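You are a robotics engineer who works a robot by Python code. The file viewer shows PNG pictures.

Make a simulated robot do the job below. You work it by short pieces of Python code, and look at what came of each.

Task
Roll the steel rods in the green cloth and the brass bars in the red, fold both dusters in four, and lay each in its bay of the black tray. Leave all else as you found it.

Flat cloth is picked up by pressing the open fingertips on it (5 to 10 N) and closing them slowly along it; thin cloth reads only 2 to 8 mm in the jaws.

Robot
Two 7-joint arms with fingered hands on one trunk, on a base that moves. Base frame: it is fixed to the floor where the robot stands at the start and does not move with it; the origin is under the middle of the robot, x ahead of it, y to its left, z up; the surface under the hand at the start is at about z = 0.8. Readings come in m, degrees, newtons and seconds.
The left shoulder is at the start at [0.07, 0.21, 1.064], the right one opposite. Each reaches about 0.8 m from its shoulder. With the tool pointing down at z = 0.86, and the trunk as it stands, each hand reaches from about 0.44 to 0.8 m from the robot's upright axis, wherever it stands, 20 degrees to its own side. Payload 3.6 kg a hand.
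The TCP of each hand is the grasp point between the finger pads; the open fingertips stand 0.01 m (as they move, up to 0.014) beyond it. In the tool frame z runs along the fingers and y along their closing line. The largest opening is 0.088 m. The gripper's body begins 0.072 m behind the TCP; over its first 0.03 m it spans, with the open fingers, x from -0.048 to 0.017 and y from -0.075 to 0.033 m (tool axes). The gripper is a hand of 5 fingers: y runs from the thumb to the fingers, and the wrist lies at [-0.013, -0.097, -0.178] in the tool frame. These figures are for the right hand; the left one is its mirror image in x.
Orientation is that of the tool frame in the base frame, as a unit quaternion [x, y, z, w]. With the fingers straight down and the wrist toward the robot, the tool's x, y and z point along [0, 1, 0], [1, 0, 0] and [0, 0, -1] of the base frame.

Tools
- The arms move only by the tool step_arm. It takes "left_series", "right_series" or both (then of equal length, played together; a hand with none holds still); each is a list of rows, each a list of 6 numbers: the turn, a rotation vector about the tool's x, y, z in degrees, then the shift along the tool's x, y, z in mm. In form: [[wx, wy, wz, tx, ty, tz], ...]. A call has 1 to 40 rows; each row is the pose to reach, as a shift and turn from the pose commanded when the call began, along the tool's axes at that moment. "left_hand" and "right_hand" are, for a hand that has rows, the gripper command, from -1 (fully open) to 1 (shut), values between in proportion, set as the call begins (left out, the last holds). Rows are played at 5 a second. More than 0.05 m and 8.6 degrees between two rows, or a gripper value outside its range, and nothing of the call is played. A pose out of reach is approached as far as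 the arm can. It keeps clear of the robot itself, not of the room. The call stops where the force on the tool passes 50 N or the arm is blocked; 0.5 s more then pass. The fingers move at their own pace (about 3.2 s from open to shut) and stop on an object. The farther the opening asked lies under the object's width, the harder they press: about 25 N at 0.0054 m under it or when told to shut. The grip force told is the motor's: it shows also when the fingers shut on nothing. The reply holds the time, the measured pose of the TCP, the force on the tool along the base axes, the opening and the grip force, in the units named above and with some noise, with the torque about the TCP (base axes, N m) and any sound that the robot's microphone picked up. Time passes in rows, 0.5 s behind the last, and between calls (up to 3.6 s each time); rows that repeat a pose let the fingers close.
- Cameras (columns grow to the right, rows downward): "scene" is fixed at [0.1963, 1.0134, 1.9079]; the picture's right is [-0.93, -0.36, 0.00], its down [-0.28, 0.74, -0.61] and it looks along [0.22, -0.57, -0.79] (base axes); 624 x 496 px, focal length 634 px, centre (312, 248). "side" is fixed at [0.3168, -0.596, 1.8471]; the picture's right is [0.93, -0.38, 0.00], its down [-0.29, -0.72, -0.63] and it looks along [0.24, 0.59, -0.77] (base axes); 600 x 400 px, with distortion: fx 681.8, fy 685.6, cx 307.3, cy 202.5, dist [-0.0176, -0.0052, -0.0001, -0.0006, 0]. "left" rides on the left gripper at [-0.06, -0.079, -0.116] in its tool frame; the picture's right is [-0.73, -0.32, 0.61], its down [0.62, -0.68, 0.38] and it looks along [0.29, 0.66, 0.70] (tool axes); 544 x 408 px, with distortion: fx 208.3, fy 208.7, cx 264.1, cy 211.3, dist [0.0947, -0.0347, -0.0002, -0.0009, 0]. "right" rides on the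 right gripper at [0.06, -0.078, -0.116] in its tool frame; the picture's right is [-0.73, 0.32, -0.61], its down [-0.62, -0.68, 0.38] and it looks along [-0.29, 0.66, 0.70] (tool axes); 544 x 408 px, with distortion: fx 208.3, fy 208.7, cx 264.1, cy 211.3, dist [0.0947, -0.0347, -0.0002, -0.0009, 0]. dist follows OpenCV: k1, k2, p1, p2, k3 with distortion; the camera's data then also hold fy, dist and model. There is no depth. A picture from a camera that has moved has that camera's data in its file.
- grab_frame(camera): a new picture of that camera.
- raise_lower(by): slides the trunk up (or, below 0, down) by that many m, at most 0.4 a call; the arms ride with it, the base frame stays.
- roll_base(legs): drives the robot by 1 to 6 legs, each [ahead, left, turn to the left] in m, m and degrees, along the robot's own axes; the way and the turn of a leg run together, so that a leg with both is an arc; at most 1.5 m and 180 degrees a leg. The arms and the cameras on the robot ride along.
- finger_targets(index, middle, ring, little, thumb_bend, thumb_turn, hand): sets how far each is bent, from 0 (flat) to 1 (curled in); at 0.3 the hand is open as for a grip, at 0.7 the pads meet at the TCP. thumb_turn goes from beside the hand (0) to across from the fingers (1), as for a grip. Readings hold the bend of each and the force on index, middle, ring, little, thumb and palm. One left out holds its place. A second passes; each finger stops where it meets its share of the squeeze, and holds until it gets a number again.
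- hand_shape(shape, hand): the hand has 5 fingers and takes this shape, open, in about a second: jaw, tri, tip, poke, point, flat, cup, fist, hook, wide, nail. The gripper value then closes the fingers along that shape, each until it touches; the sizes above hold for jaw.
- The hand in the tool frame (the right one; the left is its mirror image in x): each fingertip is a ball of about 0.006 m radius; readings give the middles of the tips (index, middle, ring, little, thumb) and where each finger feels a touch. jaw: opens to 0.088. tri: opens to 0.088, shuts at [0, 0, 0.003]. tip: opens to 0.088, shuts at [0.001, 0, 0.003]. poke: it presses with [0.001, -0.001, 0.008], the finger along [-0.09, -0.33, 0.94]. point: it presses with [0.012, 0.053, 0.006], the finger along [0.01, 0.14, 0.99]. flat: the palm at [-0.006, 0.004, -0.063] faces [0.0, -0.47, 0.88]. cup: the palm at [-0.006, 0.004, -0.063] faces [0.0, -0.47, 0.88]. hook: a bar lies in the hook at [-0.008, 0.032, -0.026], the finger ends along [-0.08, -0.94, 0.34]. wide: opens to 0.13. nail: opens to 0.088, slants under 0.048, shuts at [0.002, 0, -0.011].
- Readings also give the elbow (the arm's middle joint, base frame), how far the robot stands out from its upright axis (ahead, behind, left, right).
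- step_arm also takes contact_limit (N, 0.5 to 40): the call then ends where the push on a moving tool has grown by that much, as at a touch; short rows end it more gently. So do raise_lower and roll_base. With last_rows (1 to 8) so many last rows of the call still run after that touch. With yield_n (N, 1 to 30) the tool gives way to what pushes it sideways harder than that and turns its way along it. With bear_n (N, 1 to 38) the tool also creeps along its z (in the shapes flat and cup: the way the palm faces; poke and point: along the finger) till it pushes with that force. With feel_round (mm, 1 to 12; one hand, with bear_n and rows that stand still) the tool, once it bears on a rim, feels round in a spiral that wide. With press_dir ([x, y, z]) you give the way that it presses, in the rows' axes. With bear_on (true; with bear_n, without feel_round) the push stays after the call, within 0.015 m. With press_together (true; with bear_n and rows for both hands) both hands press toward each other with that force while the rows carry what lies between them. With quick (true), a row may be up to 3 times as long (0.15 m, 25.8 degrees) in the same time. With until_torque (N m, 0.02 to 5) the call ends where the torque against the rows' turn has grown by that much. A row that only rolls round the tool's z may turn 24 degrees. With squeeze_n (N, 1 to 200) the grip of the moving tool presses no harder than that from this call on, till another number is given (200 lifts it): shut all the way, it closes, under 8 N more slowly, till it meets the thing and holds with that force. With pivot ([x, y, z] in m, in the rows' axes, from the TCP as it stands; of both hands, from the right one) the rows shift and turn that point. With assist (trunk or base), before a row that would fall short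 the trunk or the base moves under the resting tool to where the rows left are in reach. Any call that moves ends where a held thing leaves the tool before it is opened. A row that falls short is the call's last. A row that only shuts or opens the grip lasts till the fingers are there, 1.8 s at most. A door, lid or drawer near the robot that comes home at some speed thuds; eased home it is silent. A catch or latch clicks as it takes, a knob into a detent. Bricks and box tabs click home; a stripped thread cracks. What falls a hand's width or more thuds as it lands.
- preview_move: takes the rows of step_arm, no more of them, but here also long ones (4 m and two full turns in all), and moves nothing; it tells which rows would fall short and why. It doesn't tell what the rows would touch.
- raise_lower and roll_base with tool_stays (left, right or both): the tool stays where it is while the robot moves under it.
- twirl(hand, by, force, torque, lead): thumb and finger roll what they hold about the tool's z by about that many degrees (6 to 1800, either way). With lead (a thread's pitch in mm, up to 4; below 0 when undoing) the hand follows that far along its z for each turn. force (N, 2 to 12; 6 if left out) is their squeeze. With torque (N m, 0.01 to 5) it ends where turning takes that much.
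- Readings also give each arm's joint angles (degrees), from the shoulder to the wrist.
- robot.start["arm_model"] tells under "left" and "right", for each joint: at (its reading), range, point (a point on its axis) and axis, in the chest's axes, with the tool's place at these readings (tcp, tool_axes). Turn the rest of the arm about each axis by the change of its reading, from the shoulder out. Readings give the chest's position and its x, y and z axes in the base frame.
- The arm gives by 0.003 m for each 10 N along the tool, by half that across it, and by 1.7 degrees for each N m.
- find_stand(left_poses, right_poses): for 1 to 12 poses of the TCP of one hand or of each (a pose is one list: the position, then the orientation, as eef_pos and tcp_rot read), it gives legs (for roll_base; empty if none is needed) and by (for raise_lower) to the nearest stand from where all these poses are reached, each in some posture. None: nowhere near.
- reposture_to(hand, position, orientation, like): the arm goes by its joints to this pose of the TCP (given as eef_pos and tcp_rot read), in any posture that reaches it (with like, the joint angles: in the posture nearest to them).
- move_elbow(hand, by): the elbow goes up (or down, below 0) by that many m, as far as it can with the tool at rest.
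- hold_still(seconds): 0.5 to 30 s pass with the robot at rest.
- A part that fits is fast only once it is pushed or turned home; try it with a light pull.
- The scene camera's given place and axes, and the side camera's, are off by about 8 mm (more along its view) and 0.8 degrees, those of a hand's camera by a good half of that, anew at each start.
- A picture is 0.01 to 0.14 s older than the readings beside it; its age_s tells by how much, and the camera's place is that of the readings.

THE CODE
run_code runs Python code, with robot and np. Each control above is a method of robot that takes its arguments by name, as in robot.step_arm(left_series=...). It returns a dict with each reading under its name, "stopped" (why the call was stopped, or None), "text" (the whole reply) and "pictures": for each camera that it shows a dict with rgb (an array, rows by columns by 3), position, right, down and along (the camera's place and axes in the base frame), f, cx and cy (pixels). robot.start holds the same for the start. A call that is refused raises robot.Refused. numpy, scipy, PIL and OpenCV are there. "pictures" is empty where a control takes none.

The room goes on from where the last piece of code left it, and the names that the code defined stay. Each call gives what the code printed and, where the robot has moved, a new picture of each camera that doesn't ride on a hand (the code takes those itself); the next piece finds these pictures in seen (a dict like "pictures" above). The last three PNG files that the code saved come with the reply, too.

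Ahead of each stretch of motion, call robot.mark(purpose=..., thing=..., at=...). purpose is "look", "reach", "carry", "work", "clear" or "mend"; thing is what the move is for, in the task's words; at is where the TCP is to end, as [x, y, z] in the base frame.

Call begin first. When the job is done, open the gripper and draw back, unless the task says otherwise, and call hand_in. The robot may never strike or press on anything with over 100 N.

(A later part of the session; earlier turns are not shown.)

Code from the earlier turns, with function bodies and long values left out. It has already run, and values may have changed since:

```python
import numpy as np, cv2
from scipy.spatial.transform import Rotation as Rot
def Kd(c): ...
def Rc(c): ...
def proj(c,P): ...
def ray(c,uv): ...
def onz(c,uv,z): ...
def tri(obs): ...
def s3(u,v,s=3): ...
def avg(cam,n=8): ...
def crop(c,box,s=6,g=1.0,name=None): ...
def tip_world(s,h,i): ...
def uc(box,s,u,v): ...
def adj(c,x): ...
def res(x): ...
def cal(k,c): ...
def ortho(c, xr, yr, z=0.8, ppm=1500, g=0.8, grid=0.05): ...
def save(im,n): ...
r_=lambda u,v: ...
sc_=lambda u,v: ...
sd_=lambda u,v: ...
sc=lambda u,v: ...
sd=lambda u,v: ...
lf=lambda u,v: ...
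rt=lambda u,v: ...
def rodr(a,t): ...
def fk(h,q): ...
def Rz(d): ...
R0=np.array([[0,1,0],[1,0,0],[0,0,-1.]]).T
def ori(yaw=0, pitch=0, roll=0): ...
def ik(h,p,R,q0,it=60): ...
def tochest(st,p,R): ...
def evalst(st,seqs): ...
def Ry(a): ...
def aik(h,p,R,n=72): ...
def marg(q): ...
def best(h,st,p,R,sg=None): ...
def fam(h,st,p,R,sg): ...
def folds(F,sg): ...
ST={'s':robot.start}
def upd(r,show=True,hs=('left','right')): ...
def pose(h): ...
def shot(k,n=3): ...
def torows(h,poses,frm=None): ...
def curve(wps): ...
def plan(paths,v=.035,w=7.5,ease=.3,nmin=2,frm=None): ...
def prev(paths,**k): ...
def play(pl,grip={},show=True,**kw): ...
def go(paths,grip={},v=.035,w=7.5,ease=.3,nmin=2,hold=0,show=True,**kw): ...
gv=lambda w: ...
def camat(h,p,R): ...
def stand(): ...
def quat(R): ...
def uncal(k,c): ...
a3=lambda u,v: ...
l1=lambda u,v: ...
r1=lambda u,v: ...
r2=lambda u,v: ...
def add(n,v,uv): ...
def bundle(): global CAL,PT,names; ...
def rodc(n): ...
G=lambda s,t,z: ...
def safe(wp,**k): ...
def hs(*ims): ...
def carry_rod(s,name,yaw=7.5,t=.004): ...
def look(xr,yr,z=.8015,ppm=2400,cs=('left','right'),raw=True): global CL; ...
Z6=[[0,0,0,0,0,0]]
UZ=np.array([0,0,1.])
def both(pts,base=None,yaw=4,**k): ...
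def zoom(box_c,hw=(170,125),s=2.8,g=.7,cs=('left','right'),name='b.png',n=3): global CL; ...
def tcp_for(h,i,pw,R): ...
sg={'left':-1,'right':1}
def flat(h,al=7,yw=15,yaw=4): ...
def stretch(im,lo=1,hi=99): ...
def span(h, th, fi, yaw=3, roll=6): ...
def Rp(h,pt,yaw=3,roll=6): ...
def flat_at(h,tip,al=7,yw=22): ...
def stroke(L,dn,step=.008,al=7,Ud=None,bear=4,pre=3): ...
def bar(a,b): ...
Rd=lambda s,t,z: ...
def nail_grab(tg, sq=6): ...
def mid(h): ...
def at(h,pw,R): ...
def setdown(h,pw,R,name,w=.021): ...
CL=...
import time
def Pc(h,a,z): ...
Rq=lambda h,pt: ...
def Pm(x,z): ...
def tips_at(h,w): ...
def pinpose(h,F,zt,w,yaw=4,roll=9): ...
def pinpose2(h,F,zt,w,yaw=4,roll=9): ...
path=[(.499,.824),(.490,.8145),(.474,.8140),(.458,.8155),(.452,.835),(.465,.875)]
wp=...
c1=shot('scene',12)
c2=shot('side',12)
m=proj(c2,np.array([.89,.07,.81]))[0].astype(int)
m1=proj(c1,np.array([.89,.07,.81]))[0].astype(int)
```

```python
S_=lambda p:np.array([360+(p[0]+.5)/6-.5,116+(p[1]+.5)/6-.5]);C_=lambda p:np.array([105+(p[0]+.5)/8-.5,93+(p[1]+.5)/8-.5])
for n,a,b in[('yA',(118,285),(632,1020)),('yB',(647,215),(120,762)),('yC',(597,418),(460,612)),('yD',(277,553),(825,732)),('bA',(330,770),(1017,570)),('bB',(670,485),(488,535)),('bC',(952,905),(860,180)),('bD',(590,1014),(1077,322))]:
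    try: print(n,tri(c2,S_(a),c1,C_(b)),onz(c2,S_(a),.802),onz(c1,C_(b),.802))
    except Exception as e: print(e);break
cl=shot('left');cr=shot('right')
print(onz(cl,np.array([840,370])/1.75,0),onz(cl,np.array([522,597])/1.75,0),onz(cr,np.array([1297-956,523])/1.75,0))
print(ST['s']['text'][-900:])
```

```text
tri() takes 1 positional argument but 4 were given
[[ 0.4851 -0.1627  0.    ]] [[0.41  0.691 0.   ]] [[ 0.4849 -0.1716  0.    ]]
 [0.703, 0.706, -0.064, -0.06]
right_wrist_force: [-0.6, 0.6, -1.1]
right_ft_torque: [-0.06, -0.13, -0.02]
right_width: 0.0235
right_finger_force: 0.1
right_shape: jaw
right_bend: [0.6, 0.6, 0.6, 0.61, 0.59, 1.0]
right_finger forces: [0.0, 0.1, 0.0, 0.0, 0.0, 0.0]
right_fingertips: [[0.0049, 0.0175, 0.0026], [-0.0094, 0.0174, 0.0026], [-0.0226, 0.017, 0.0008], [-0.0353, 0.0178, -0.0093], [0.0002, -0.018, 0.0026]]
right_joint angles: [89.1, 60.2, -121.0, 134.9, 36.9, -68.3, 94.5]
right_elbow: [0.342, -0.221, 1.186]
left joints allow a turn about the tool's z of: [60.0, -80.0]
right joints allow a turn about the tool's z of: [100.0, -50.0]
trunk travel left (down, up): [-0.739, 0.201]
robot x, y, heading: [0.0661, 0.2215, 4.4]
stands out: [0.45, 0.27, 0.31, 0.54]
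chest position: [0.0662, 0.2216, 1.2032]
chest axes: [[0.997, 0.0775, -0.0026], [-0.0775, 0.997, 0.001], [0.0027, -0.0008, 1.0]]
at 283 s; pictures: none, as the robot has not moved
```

```python
for n,a,b in[('yA',(118,285),(632,1020)),('yB',(647,215),(120,762)),('yC',(597,418),(460,612)),('yD',(277,553),(825,732)),('bA',(330,770),(1017,570)),('bB',(670,485),(488,535)),('bC',(952,905),(860,180)),('bD',(590,1014),(1077,322))]:
    print(n,tri([(c2,S_(a)),(c1,C_(b))]),onz(c2,S_(a),.802),onz(c1,C_(b),.802))
save(hs(ortho(c2,(.76,1.03),(-.14,.30),z=.805,ppm=2200,grid=.02),ortho(c1,(.76,1.03),(-.14,.30),z=.805,ppm=2200,grid=.02)),'a.png')
def pair(C,phi,s,dl,rl,z,pt=0):
    v=Rz(phi)@[0,1,0]
    return {h:(np.r_[C,z]-sg[h]*v*s/2,Rz(phi+sg[h]*dl)@Rot.from_euler('x',sg[h]*rl,degrees=True).as_matrix()@Rot.from_euler('y',pt,degrees=True).as_matrix()@R0) for h in('left','right')}
t0=time.time()
st=(.20,.16,4,.14)
for phi in(-90,-60,-45,0,45,60,90):
    for s_,dl,rl in((.19,0,0),(.19,30,0),(.085,15,8)):
        P=pair([.75,.12],phi,s_,dl,rl,.812)
        print(phi,s_,dl,[ (lambda f:(f[0],f[1]))(fam(h,st,*P[h],-1)) for h in P])
print(time.time()-t0)
```

```text
yA (array([0.8134, 0.2314, 0.8048]), [array([-0.6,  0.4]), array([-0.5, -0.3])]) [[0.8163 0.2342 0.802 ]] [[0.8133 0.2298 0.802 ]]
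yB (array([1.0033, 0.1921, 0.8026]), [array([ 0.4, -0.3]), array([0.4, 0.3])]) [[1.0023 0.192  0.802 ]] [[1.0051 0.1913 0.802 ]]
yC (array([0.9317, 0.1098, 0.8135]), [array([ 0.1, -0.1]), array([0.1, 0.1])]) [[0.9382 0.1176 0.802 ]] [[0.9398 0.1001 0.802 ]]
yD (array([0.8117, 0.1077, 0.802 ]), [array([-0.,  0.]), array([-0., -0.])]) [[0.8117 0.1077 0.802 ]] [[0.8117 0.1077 0.802 ]]
bA (array([0.7867, 0.0243, 0.8014]), [array([ 0., -0.]), array([0., 0.])]) [[0.7864 0.0239 0.802 ]] [[0.7864 0.0248 0.802 ]]
bB (array([0.9401, 0.0763, 0.8124]), [array([ 0.3, -0.2]), array([0.2, 0.2])]) [[0.9456 0.0828 0.802 ]] [[0.9479 0.0671 0.802 ]]
bC (array([ 0.9123, -0.1083,  0.8236]), [array([-5.3,  3.7]), array([-3.7, -2.5])]) [[ 0.9383 -0.0948  0.802 ]] [[ 0.9127 -0.1248  0.802 ]]
bD (array([ 0.8161, -0.0857,  0.8018]), [array([ 0., -0.]), array([0., 0.])]) [[ 0.8159 -0.0858  0.802 ]] [[ 0.816  -0.0855  0.802 ]]
-90 0.19 0 [(-99, None), (0, array([  97.,  -10., -147.,   81.,  108.,  -72.,  172.]))]
-90 0.19 30 [(-99, None), (4, array([  97.,   -4., -142.,   94.,   82.,  -72.,  165.]))]
-90 0.085 15 [(-99, None), (2, array([  92.,   -1., -137.,   81.,   81.,  -77.,  169.]))]
-60 0.19 0 [(21, array([ 68.,  -1., -90.,  28., 107., -43., -49.])), (5, array([  97.,    5., -141.,   98.,   74.,  -73.,  163.]))]
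-60 0.19 30 [(-99, None), (6, array([  95.,   15., -140.,  109.,   48.,  -71.,  148.]))]
-60 0.085 15 [(11, array([ 64., -11., -51.,  14.,  81., -63., -69.])), (10, array([  93.,   10., -137.,   97.,   55.,  -71.,  156.]))]
-45 0.19 0 [(34, array([ 68.,  11., -92.,  54.,  79., -35.,  -6.])), (7, array([  95.,   14., -140.,  103.,   59.,  -73.,  152.]))]
-45 0.19 30 [(19, array([ 65.,  -2., -69.,  22.,  96., -57., -71.])), (12, array([  89.,   29., -132.,  111.,   33.,  -69.,  128.]))]
-45 0.085 15 [(30, array([ 67.,   8., -91.,  49., 103., -42., -33.])), (12, array([  91.,   19., -134.,  101.,   42.,  -66.,  144.]))]
0 0.19 0 [(25, array([  79.,   16., -115.,   86.,   37.,  -56.,   94.])), (27, array([  82.,   40., -119.,   99.,   31.,  -53.,   96.]))]
0 0.19 30 [(41, array([  71.,   25., -103.,   85.,   45.,  -40.,   49.])), (45, array([  70.,   48., -102.,   96.,   44.,  -35.,   46.]))]
0 0.085 15 [(38, array([  74.,   16., -108.,   82.,   40.,  -42.,   77.])), (38, array([ 67.,  41., -99.,  96.,  36., -42.,  71.]))]
45 0.19 0 [(8, array([  94.,  -10., -138.,   85.,   72.,  -70.,  146.])), (47, array([ 66.,  36., -90.,  71.,  80., -33.,  -6.]))]
45 0.19 30 [(14, array([  90.,    3., -131.,   96.,   45.,  -66.,  128.])), (36, array([  72.,   28., -100.,   51.,  127.,  -45.,  -69.]))]
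45 0.085 15 [(13, array([  86.,   -3., -128.,   83.,   51.,  -67.,  136.])), (45, array([ 71.,  33., -99.,  68., 111., -36., -35.]))]
60 0.19 0 [(5, array([  94.,  -18., -140.,   77.,   87.,  -73.,  154.])), (45, array([ 71.,  28., -99.,  56., 112., -35., -43.]))]
60 0.19 30 [(9, array([  95.,  -10., -138.,   91.,   62.,  -67.,  143.])), (-99, None)]
60 0.085 15 [(9, array([  91.,  -14., -136.,   76.,   68.,  -68.,  148.])), (32, array([ 71.,  25., -98.,  53., 125., -48., -60.]))]
90 0.19 0 [(-6, array([  86.,  -30., -143.,   50.,  111.,  -85.,  160.])), (-99, None)]
90 0.19 30 [(0, array([  90.,  -23., -137.,   70.,   88.,  -78.,  152.])), (-99, None)]
90 0.085 15 [(-2, array([  82.,  -23., -133.,   52.,   83.,  -83.,  156.])), (-99, None)]
0.027178287506103516
at 283 s; pictures: a.png
```

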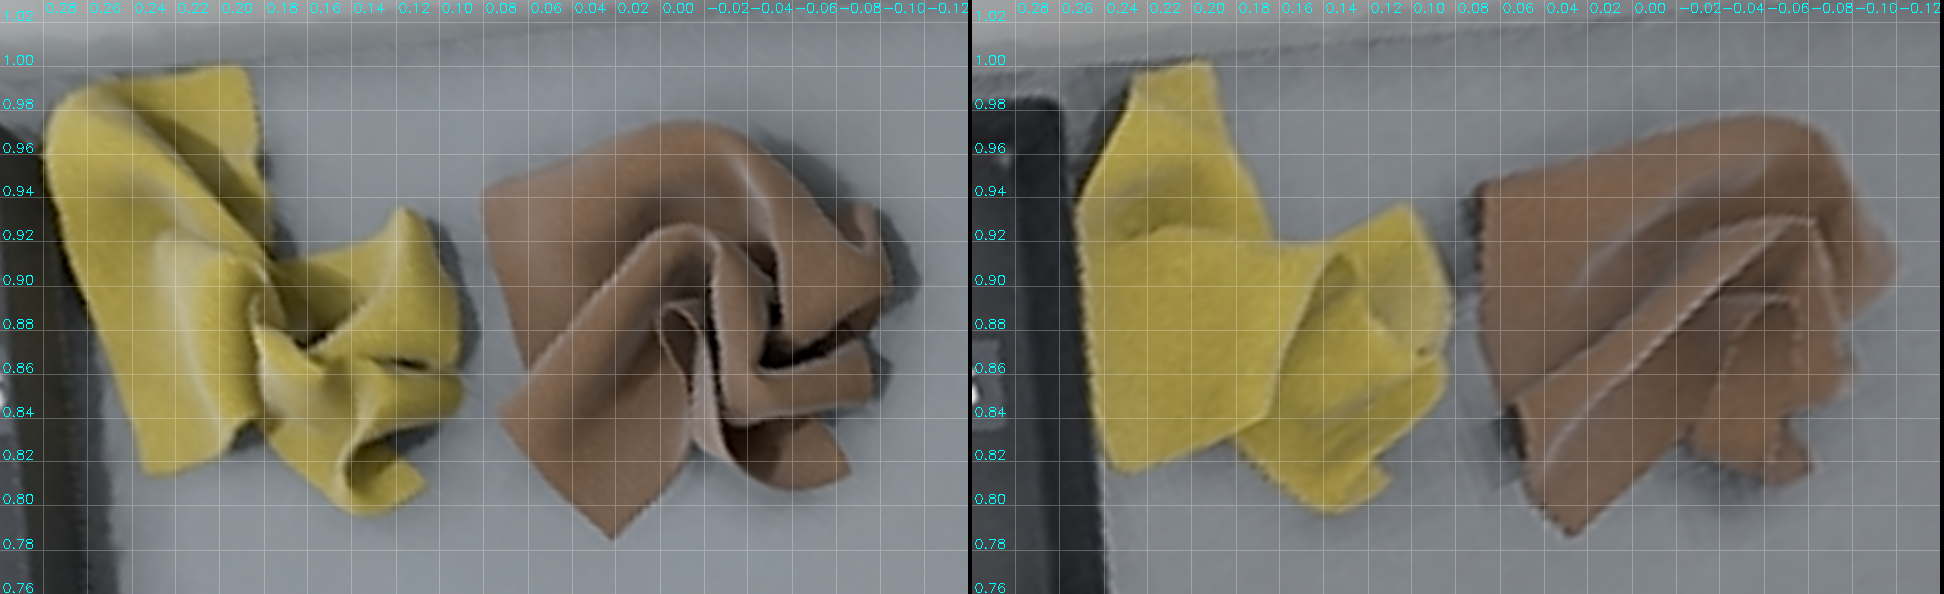

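```python
def nv(phi): return Rz(phi)@[1,0,0],Rz(phi)@[0,1,0]
def layposes(Cs,phi):
    n,v=nv(phi);C=np.r_[Cs,0];out=[]
    for h,yw,a in(('left',phi-5,.108),('right',phi+75,-.105)):
        for b,z,pts in((-.07,1.06,(0,-20,-35)),(.06,.93,(0,-20)),(-.045,.815,(0,))):
            out.append((h,C+v*a+n*b+UZ*z,[Rot.from_euler('y',pt,degrees=True).as_matrix()@ori(yw) for pt in pts]))
    P=pair(Cs,phi+90,.095,15,8,.812)
    out+=[(h,P[h][0],[P[h][1]]) for h in P]
    return out
def score(st,L): return [max(fam(h,st,p,R,-1)[0] for R in Rs) for h,p,Rs in L]
Y=[('right',np.array([.836,.226,.812]),[ori(0)]),('right',np.array([.64,.19,.83]),[ori(5),ori(15,10)]),('left',np.array([.865,.18,.812]),[ori(-75)])]
Bn=[('right',np.array([.807,.026,.812]),[ori(0)]),('left',np.array([.87,.06,.812]),[ori(-75)])]
res=[]
import itertools
for phi in(-55,-65):
  L=Y+layposes([.745,.11],phi)+Bn+layposes([.79,.02],phi)
  for x,y,hd,dz in itertools.product((.14,.18,.22,.26),(.14,.18,.22,.26),(-25,-15,-5,5),(.06,.14,.22)):
    s_=score((x,y,hd,dz),L);res.append((min(s_),np.mean(s_),phi,x,y,hd,dz,s_))
res.sort(key=lambda a:(-a[0],-a[1]))
for a in res[:14]: print(a)
```

```text
(11, np.float64(28.238095238095237), -65, 0.26, 0.22, -15, 0.06, [17, 23, 41, 30, 41, 44, 12, 15, 14, 11, 43, 30, 37, 35, 34, 44, 17, 29, 21, 15, 40])
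(11, np.float64(28.142857142857142), -55, 0.22, 0.14, -5, 0.06, [11, 23, 33, 36, 45, 43, 16, 21, 18, 12, 43, 29, 21, 41, 31, 42, 19, 30, 23, 15, 39])
(11, np.float64(27.61904761904762), -65, 0.22, 0.14, -5, 0.06, [11, 23, 33, 35, 46, 39, 19, 16, 16, 15, 43, 29, 21, 45, 24, 35, 20, 26, 22, 19, 43])
(10, np.float64(30.19047619047619), -65, 0.22, 0.22, -15, 0.06, [10, 27, 39, 34, 44, 43, 20, 24, 22, 13, 44, 33, 29, 39, 27, 41, 26, 33, 30, 18, 38])
(10, np.float64(29.571428571428573), -55, 0.22, 0.22, -15, 0.06, [10, 27, 39, 30, 43, 44, 18, 30, 22, 11, 39, 33, 29, 35, 34, 43, 27, 34, 32, 14, 27])
(9, np.float64(28.476190476190474), -65, 0.26, 0.18, -15, 0.06, [9, 20, 42, 28, 41, 43, 15, 15, 16, 10, 44, 30, 42, 37, 42, 41, 18, 27, 21, 15, 42])
(9, np.float64(28.333333333333332), -55, 0.26, 0.22, -15, 0.06, [17, 23, 41, 30, 39, 42, 10, 21, 14, 9, 42, 30, 37, 35, 39, 43, 18, 34, 23, 13, 35])
(9, np.float64(27.61904761904762), -55, 0.26, 0.26, -15, 0.06, [22, 23, 41, 28, 39, 40, 9, 23, 13, 10, 41, 34, 29, 33, 31, 43, 20, 36, 25, 11, 29])
(9, np.float64(27.61904761904762), -65, 0.26, 0.26, -15, 0.06, [22, 23, 41, 33, 40, 42, 9, 16, 12, 11, 41, 34, 29, 37, 25, 40, 17, 32, 22, 17, 37])
(9, np.float64(26.61904761904762), -55, 0.26, 0.14, -5, 0.06, [15, 22, 39, 29, 44, 44, 9, 12, 11, 11, 42, 25, 34, 36, 37, 44, 11, 23, 15, 15, 41])
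(8, np.float64(29.904761904761905), -65, 0.26, 0.26, -25, 0.06, [8, 27, 43, 25, 40, 42, 17, 25, 20, 8, 41, 34, 42, 33, 41, 43, 26, 36, 30, 14, 33])
(8, np.float64(27.952380952380953), -55, 0.26, 0.18, -15, 0.06, [9, 20, 42, 25, 39, 40, 13, 20, 16, 8, 42, 30, 42, 34, 41, 42, 18, 34, 23, 12, 37])
(8, np.float64(26.761904761904763), -65, 0.26, 0.14, -5, 0.06, [15, 22, 39, 35, 45, 41, 13, 8, 13, 13, 41, 25, 34, 40, 32, 40, 12, 17, 14, 18, 45])
(7, np.float64(29.38095238095238), -65, 0.26, 0.22, -15, 0.14, [13, 22, 46, 32, 44, 47, 7, 18, 18, 9, 46, 36, 31, 39, 32, 43, 13, 32, 30, 16, 43])
at 283 s; pictures: none, as the robot has not moved
```

```python
c=c1
for uv in[(575,272),(562,280)]:
    v=ray(c,np.array(uv,float))[0]
    for yy in(.33,.36): t=(yy-c['position'][1])/v[1];print(uv,c['position']+v*t)
print(score((.24,.21,-13,.14),Y+layposes([.75,.125],-65)+Bn+layposes([.80,.03],-65)))
```

```text
(575, 272) [0.0222 0.33   1.1027]
(575, 272) [0.03   0.36   1.1378]
(562, 280) [0.0339 0.33   1.0754]
(562, 280) [0.0412 0.36   1.1117]
[11, 23, 43, 33, 46, 47, 13, 22, 19, 13, 46, 36, 18, 42, 27, 36, 18, 33, 29, 18, 42]
at 283 s; pictures: none, as the robot has not moved
```

```python
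robot.mark(purpose='reach',thing='yellow duster',at=[.836,.226,.8125])
r=upd(robot.roll_base(legs=[[.175,.002,-17.4]]))
print(stand())
wp={'right':[(np.array([.70,.10,.885]),ori(-5,5,0)),(np.array([.815,.215,.868]),ori(0,0,0))],
    'left':[(np.array([.66,.30,.90]),ori(-30,5,0)),(np.array([.76,.41,.93]),ori(-50,0,0))]}
print(pose('left')[0],pose('right')[0],safe(wp))
```

```text
t 285.6 stopped: None
  left [0.6261 0.0856 0.8755] ypr [-17.1  10.1   0. ] F [-0.8, 0.9, -0.1] w 0.0207 g 0.0 [0.0, 0.1, 0.1, 0.1, 0.0, 0.1] q [90.5, 10.7, -116.5, 113.8, 51.4, -73.5, 111.0]
  right [ 0.5769 -0.0709  0.8748] ypr [-17.1  10.1  -0.3] F [0.2, -0.2, -0.3] w 0.0235 g 0.1 [0.0, 0.0, 0.1, 0.0, 0.0, 0.0] q [89.1, 60.2, -120.9, 134.8, 36.9, -68.3, 94.5]
(0.2411, 0.2143, -13.0, 0.13959999999999995)
[0.6261 0.0856 0.8755] [ 0.5769 -0.0709  0.8748] True
at 286 s; pictures: scene, side
```

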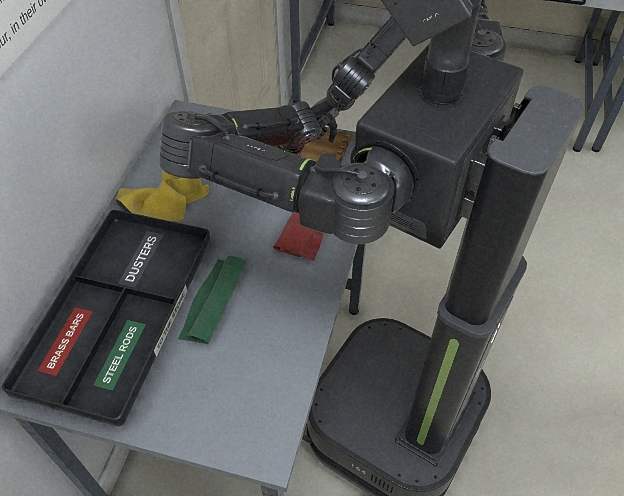

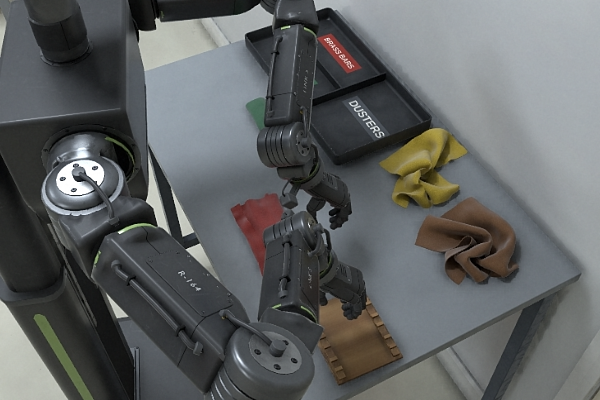

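```python
wp={'right':[(np.array([.69,.08,.885]),ori(-8,5,0)),(np.array([.820,.220,.868]),ori(0,0,0))],
    'left':[(np.array([.70,.27,.90]),ori(-35,5,0)),(np.array([.82,.41,.92]),ori(-60,0,0))]}
if safe(wp,v=.045):
    r=go(wp,grip={'left':gv(.021),'right':gv(.021)},v=.045)
    look((.76,1.03),(.06,.32),z=.802,ppm=2600,raw=True)
```

```text
t 289.4 stopped: None
  right [0.8209 0.2197 0.8679] ypr [-0.2 -0.1 -0.2] F [-0.6, -0.2, 0.4] w 0.0235 g 0.0 [0.1, 0.1, 0.0, 0.0, 0.0, 0.1] q [78.3, -4.2, -104.6, 68.6, 45.4, -60.2, 78.2]
  left [0.8198 0.41   0.9201] ypr [-60.1  -0.1  -0. ] F [0.0, -0.2, -0.4] w 0.0207 g 0.1 [0.0, 0.1, 0.1, 0.0, 0.0, 0.1] q [94.5, 70.5, -114.6, 96.2, 111.2, -36.5, -35.8]
at 289 s; pictures: scene, side, a.png, b.png
```

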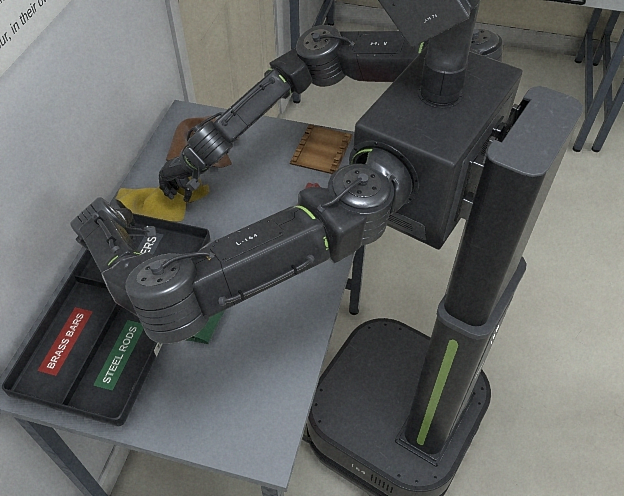

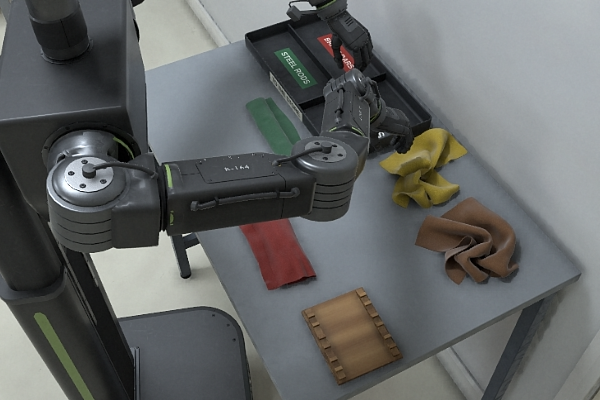

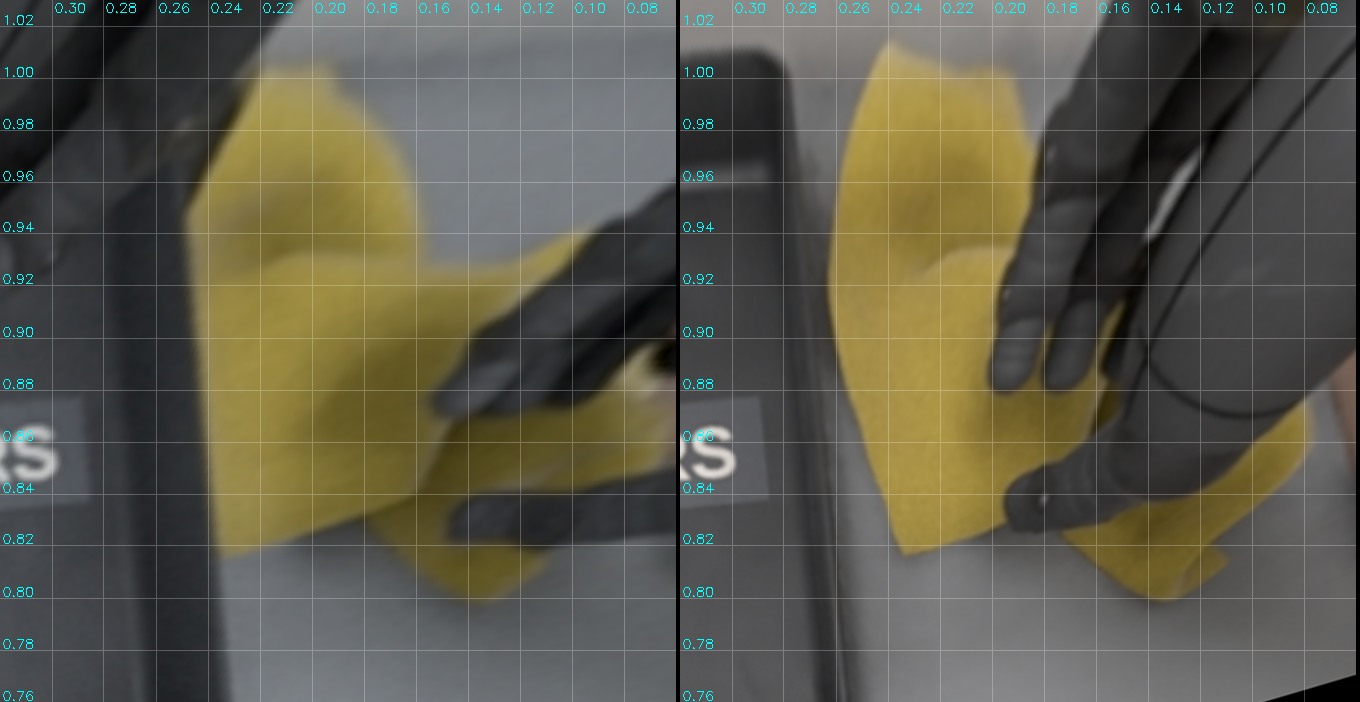

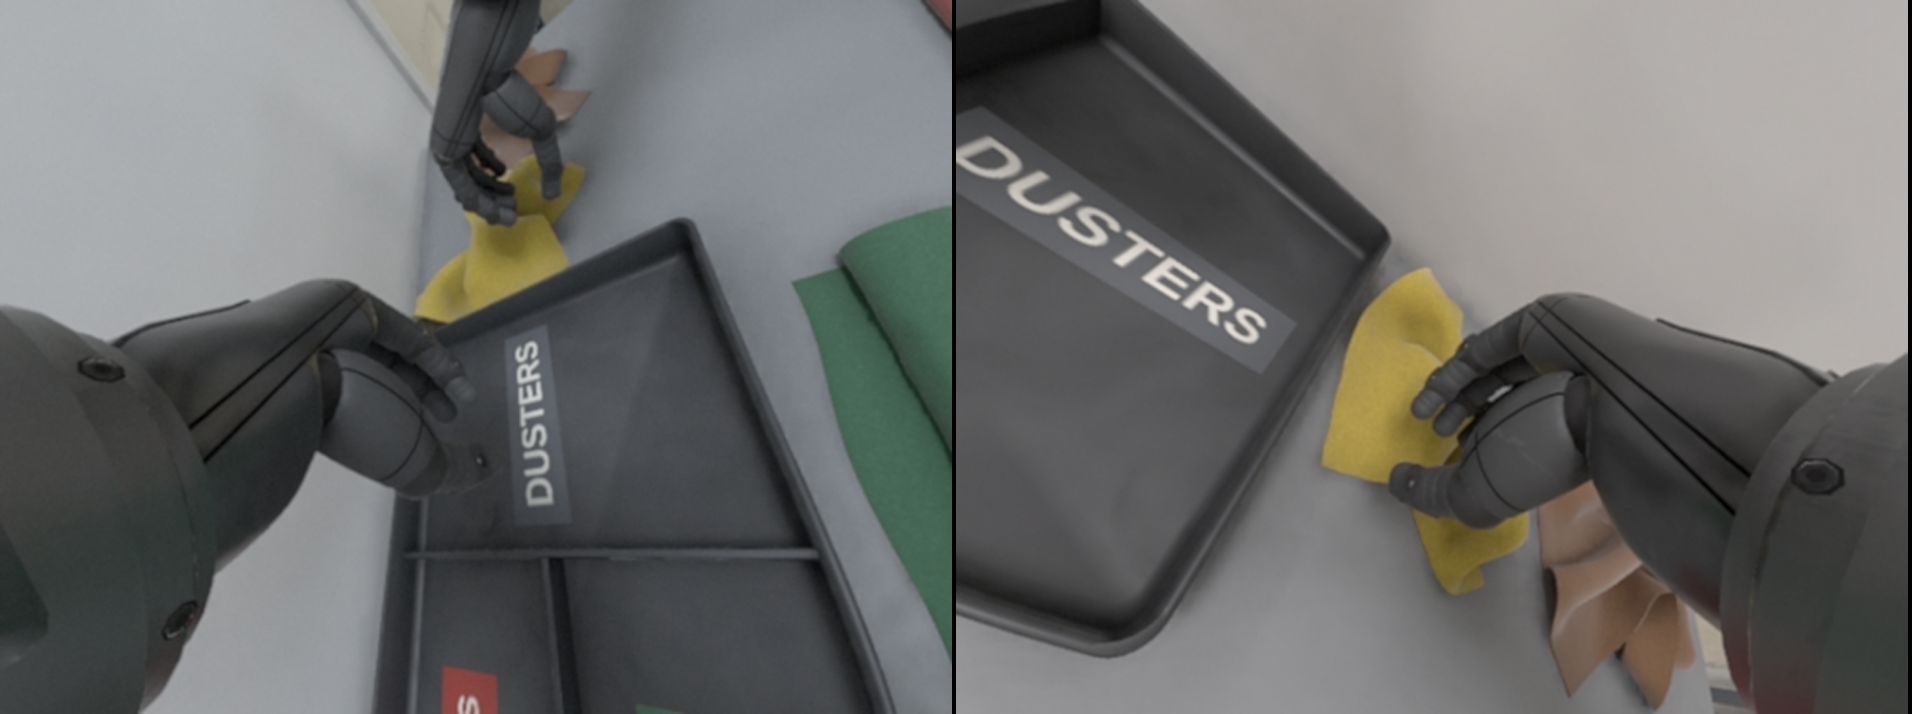

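```python
print(Z6)
def pinch(hs_,shift=0,bear=6):
    z=[[0,0,0,0,0,0]]
    upd(robot.step_arm(**{h+'_series':z*3 for h in hs_},bear_n=bear),hs=hs_)
    sh=shift if isinstance(shift,dict) else {h:shift for h in hs_}
    r=upd(robot.step_arm(**{h+'_series':[[0,0,0,0,sh[h]*min(1,(i+1)/7),0] for i in range(9)] for h in hs_},**{h+'_hand':1 for h in hs_},bear_n=bear,squeeze_n=7),hs=hs_)
    for h in hs_: print(h,[tip_world(r,h,i).round(4).tolist() for i in range(5)])
    return r
wp={'right':[(np.array([.840,.230,.835]),ori(9,0,0)),(np.array([.8425,.2315,.8135]),ori(12,0,0))]}
if safe(wp):
    r=go(wp,nmin=5)
    r=pinch(('right',),0)
    zoom(np.array([.84,.23,.81]),hw=(130,100),s=3.6,g=.8,cs=('right',),n=3)
```

```text
[[0, 0, 0, 0, 0, 0]]
t 291.0 stopped: None
  right [0.8428 0.2316 0.8129] ypr [12.  -0.1  0.1] F [-0.4, -0.3, 0.2] w 0.0235 g 0.1 [0.0, 0.0, 0.1, 0.1, 0.1, 0.0] q [64.4, -8.4, -91.9, 50.9, 39.4, -48.6, 51.8]
t 292.3 stopped: None
  right [0.8433 0.2318 0.8086] ypr [12.  -0.2  0.1] F [0.5, 0.1, 4.4] w 0.0185 g 4.6 [0.0, 0.1, 0.0, 0.1, 0.0, 0.0] q [64.0, -8.8, -92.0, 49.8, 39.1, -47.8, 51.7]
t 294.3 stopped: None
  right [0.8428 0.2318 0.8092] ypr [12.  -0.3  0.2] F [0.7, 0.4, 6.5] w 0.0098 g 7.1 [0.0, 0.0, 0.0, 0.0, 0.0, 0.0] q [63.9, -8.7, -91.9, 50.0, 38.9, -47.8, 51.8]
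right [[0.849, 0.2382, 0.8075], [0.8524, 0.2254, 0.8074], [0.8533, 0.2103, 0.8079], [0.8569, 0.1981, 0.8192], [0.8378, 0.2318, 0.8092]]
right box 136 155 s 3.6
at 294 s; pictures: scene, side, b.png
```

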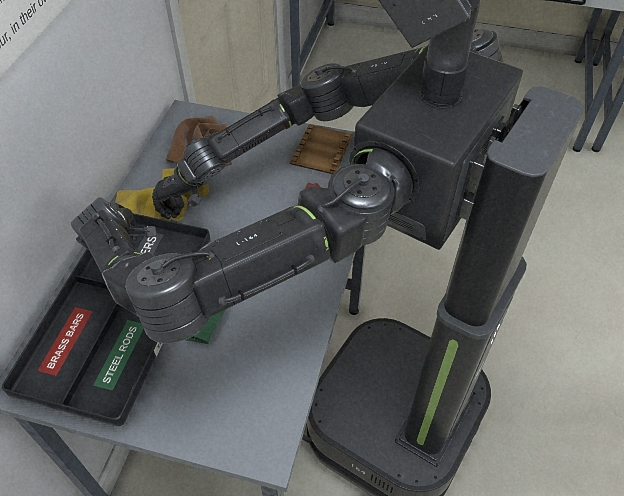

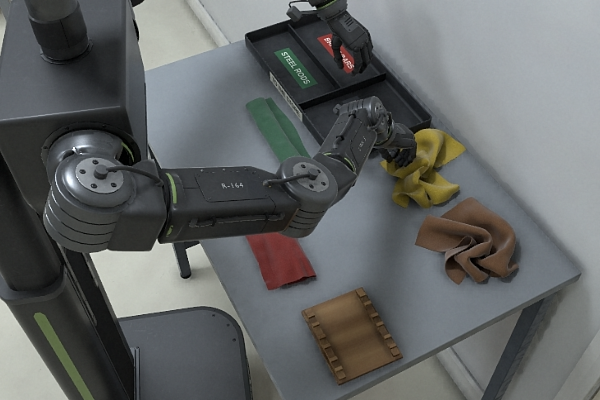

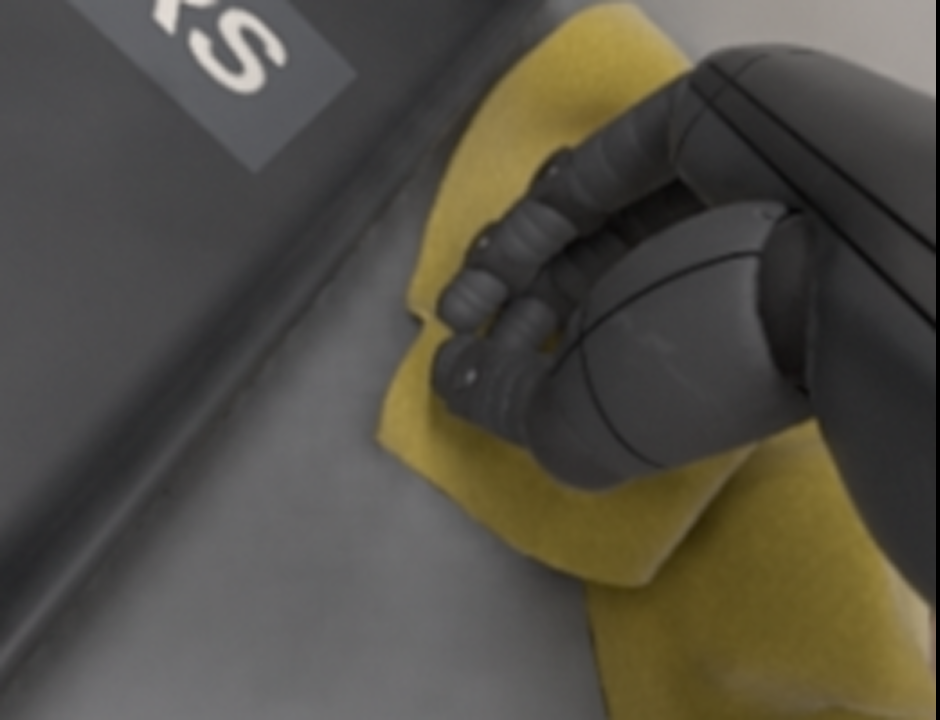

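```python
zoom(np.array([.843,.232,.81]),hw=(55,45),s=8.5,g=.7,cs=('left','right'),n=8)
save(ortho(CL['right'],(.79,.90),(.18,.29),z=.804,ppm=6000,grid=.01),'a.png')
```

```text
left box 250 109 s 8.5
right box 211 205 s 8.5
at 294 s; pictures: b.png, a.png
```

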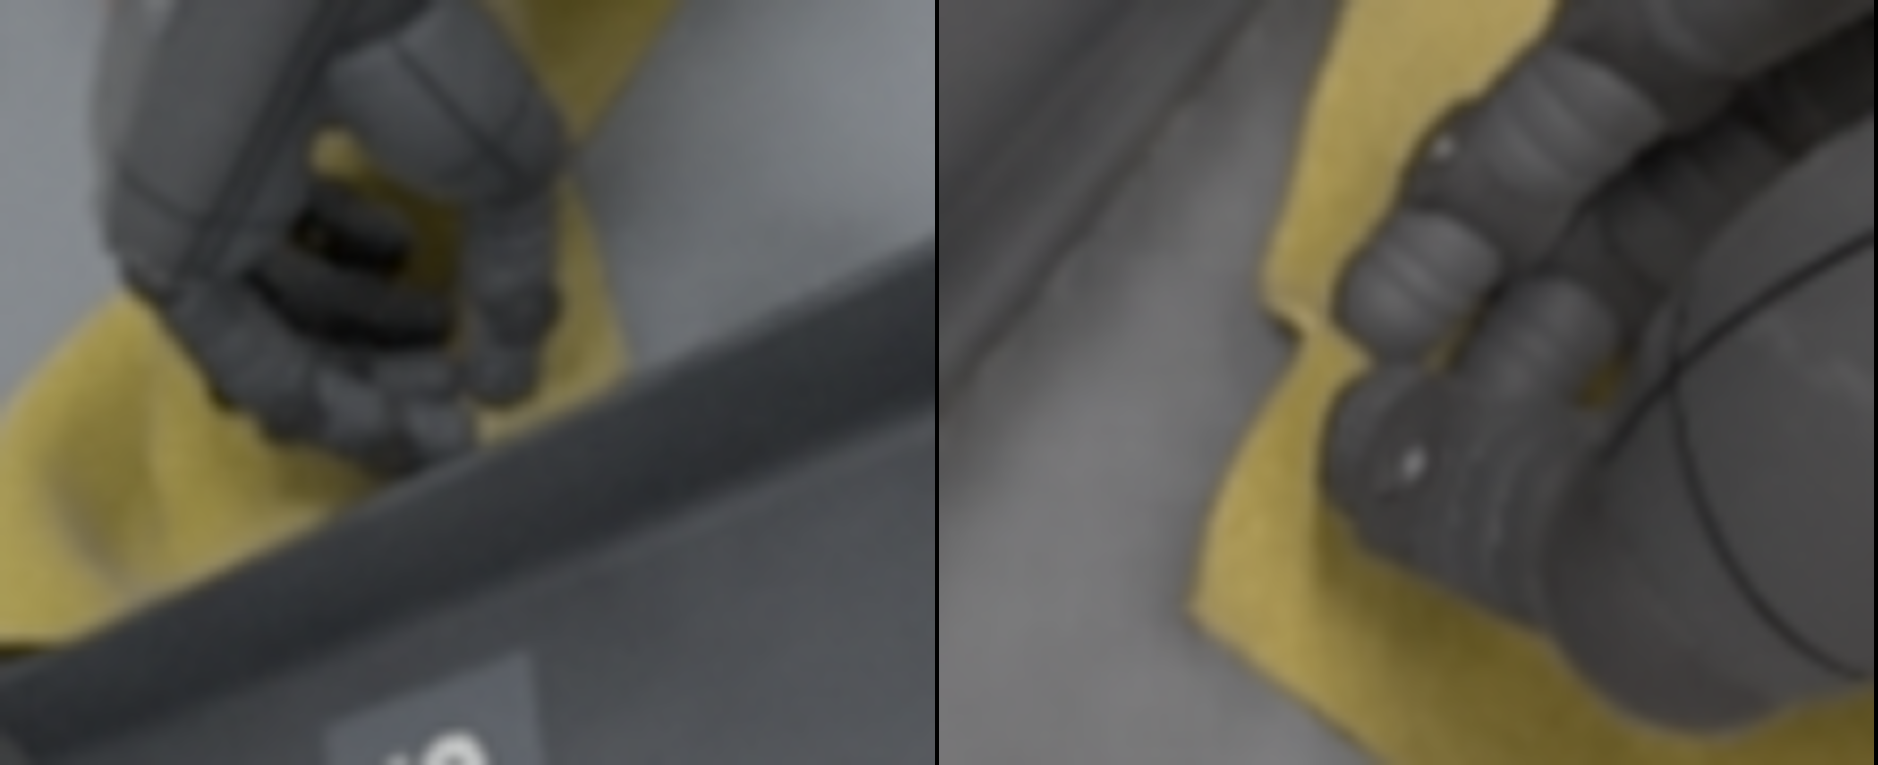

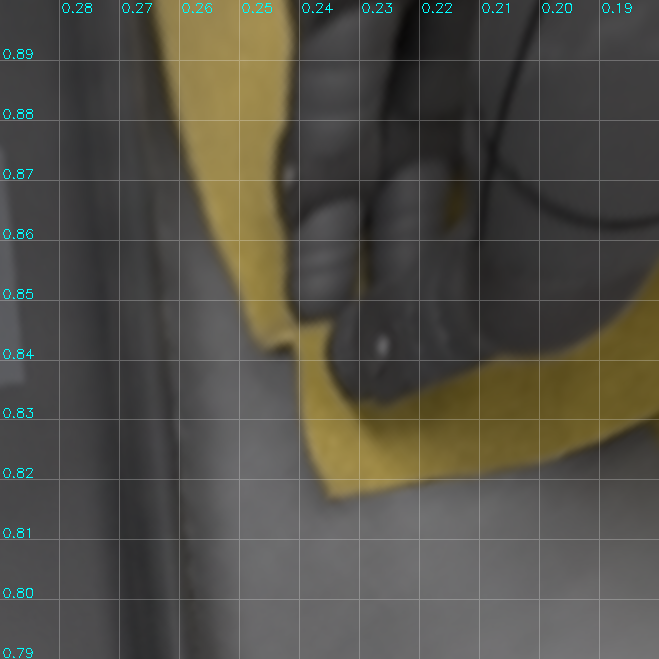

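```python
p,R=pose('right')
robot.mark(purpose='work',thing='spread the yellow duster',at=[.64,.17,.835])
r=play({'right':[(p,R),(p+[0,0,.003],R),(p+[-.001,0,.009],R),(p+[-.004,0,.018],R)]},grip={'right':1},squeeze_n=11)
print([tip_world(r,'right',i).round(4).tolist() for i in range(5)])
zoom(np.array([.843,.232,.82]),hw=(80,65),s=5.8,g=.7,cs=('left','right'),n=4)
```

```text
t 295.6 stopped: None
  right [0.8386 0.2318 0.825 ] ypr [12.  -0.2  0.1] F [-0.9, 0.3, -0.5] w 0.0056 g 10.7 [0.1, 0.0, 0.1, 0.0, 0.0, 0.1] q [65.2, -6.7, -91.1, 55.2, 38.7, -51.2, 53.1]
[[0.8451, 0.2389, 0.8222], [0.8474, 0.2252, 0.8229], [0.8472, 0.2099, 0.8241], [0.8514, 0.1971, 0.835], [0.8362, 0.231, 0.8249]]
left box 222 85 s 5.8
right box 184 184 s 5.8
at 296 s; pictures: scene, side, b.png
```

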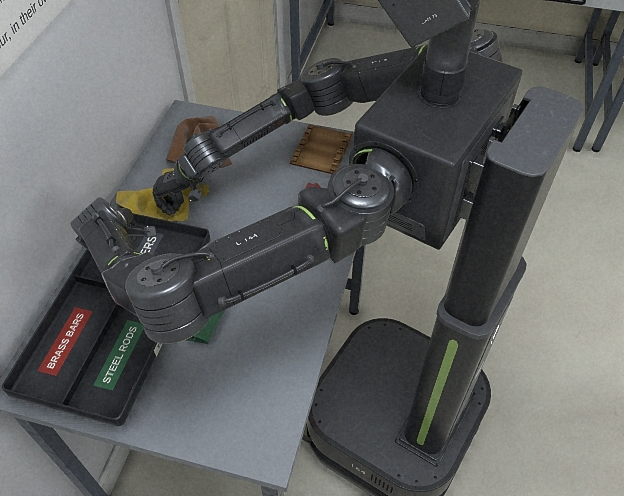

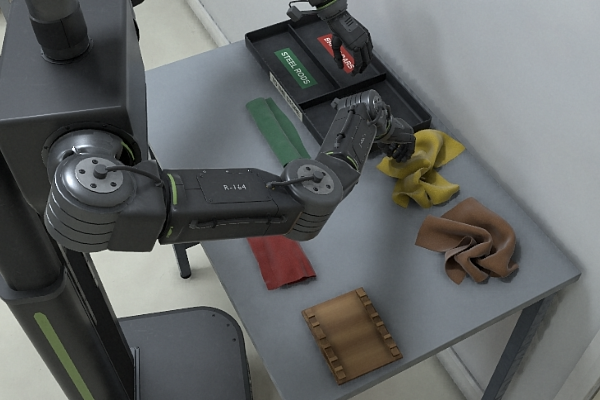

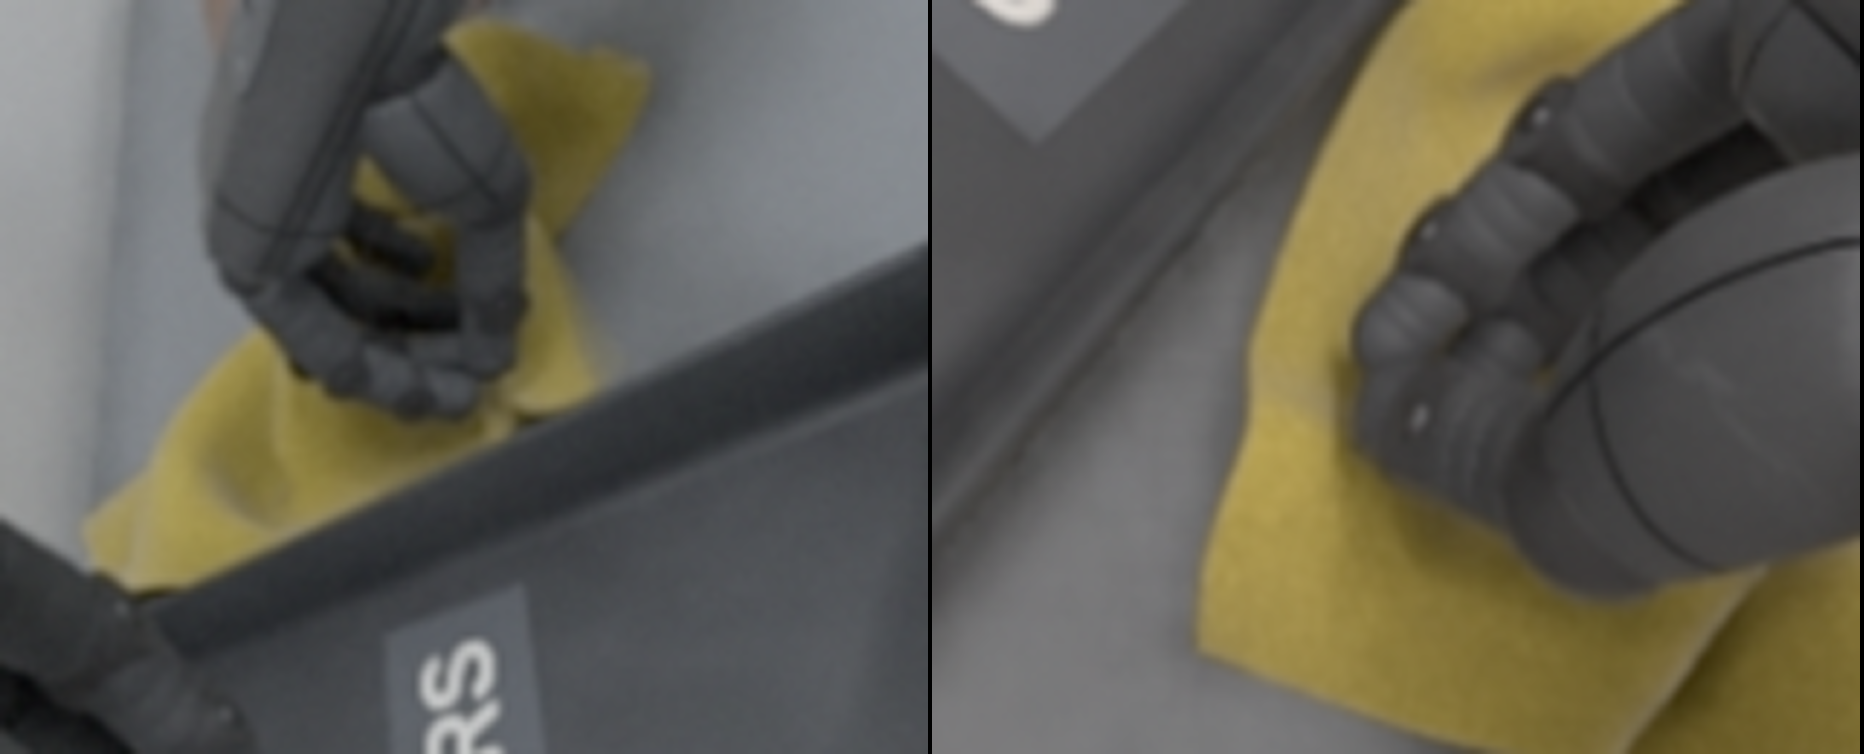

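```python
robot.mark(purpose='mend',thing='yellow duster',at=[.8435,.232,.8125])
R=Rz(12)@Rot.from_euler('x',-3,degrees=True).as_matrix()@Rot.from_euler('y',-2.5,degrees=True).as_matrix()@R0
r=go({'right':[(np.array([.841,.2315,.824]),R),(np.array([.8435,.232,.8135]),R)]},grip={'right':gv(.027)},nmin=8)
print([tip_world(r,'right',i).round(4).tolist() for i in range(5)])
r=upd(robot.step_arm(right_series=Z6*3,bear_n=6),hs=('right',))
print([tip_world(r,'right',i).round(4).tolist() for i in range(5)],r['right_fingertips'],r['right_ft_torque'])
zoom(np.array([.843,.232,.81]),hw=(80,65),s=5.8,g=.7,cs=('left','right'),n=4)
```

```text
t 297.8 stopped: None
  right [0.8434 0.2315 0.8132] ypr [12.1 -2.2 -2.7] F [-0.7, 0.3, 0.3] w 0.0274 g 0.0 [0.1, 0.1, 0.1, 0.1, 0.0, 0.0] q [64.0, -8.5, -92.7, 52.3, 34.1, -49.9, 54.9]
[[0.8604, 0.2407, 0.8098], [0.8654, 0.2262, 0.811], [0.8668, 0.2117, 0.8142], [0.8703, 0.2014, 0.8261], [0.8242, 0.2267, 0.8099]]
t 298.6 stopped: None
  right [0.8435 0.2317 0.8108] ypr [12.1 -2.2 -2.7] F [-1.5, -0.2, 5.4] w 0.0277 g 0.1 [0.0, 0.1, 0.1, 0.0, 0.1, 0.0] q [63.7, -9.0, -92.6, 51.3, 34.1, -49.4, 54.5]
[[0.8605, 0.2409, 0.8074], [0.8655, 0.2264, 0.8086], [0.8669, 0.2119, 0.8118], [0.8704, 0.2016, 0.8237], [0.8243, 0.2269, 0.8075]] [[0.0056, 0.0184, 0.0038], [-0.0096, 0.0203, 0.0034], [-0.0242, 0.0188, 0.0008], [-0.0356, 0.0205, -0.0105], [-0.0006, -0.0199, 0.0026]] [0.04, 0.04, 0.03]
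left box 225 89 s 5.8
right box 184 186 s 5.8
at 299 s; pictures: scene, side, b.png
```

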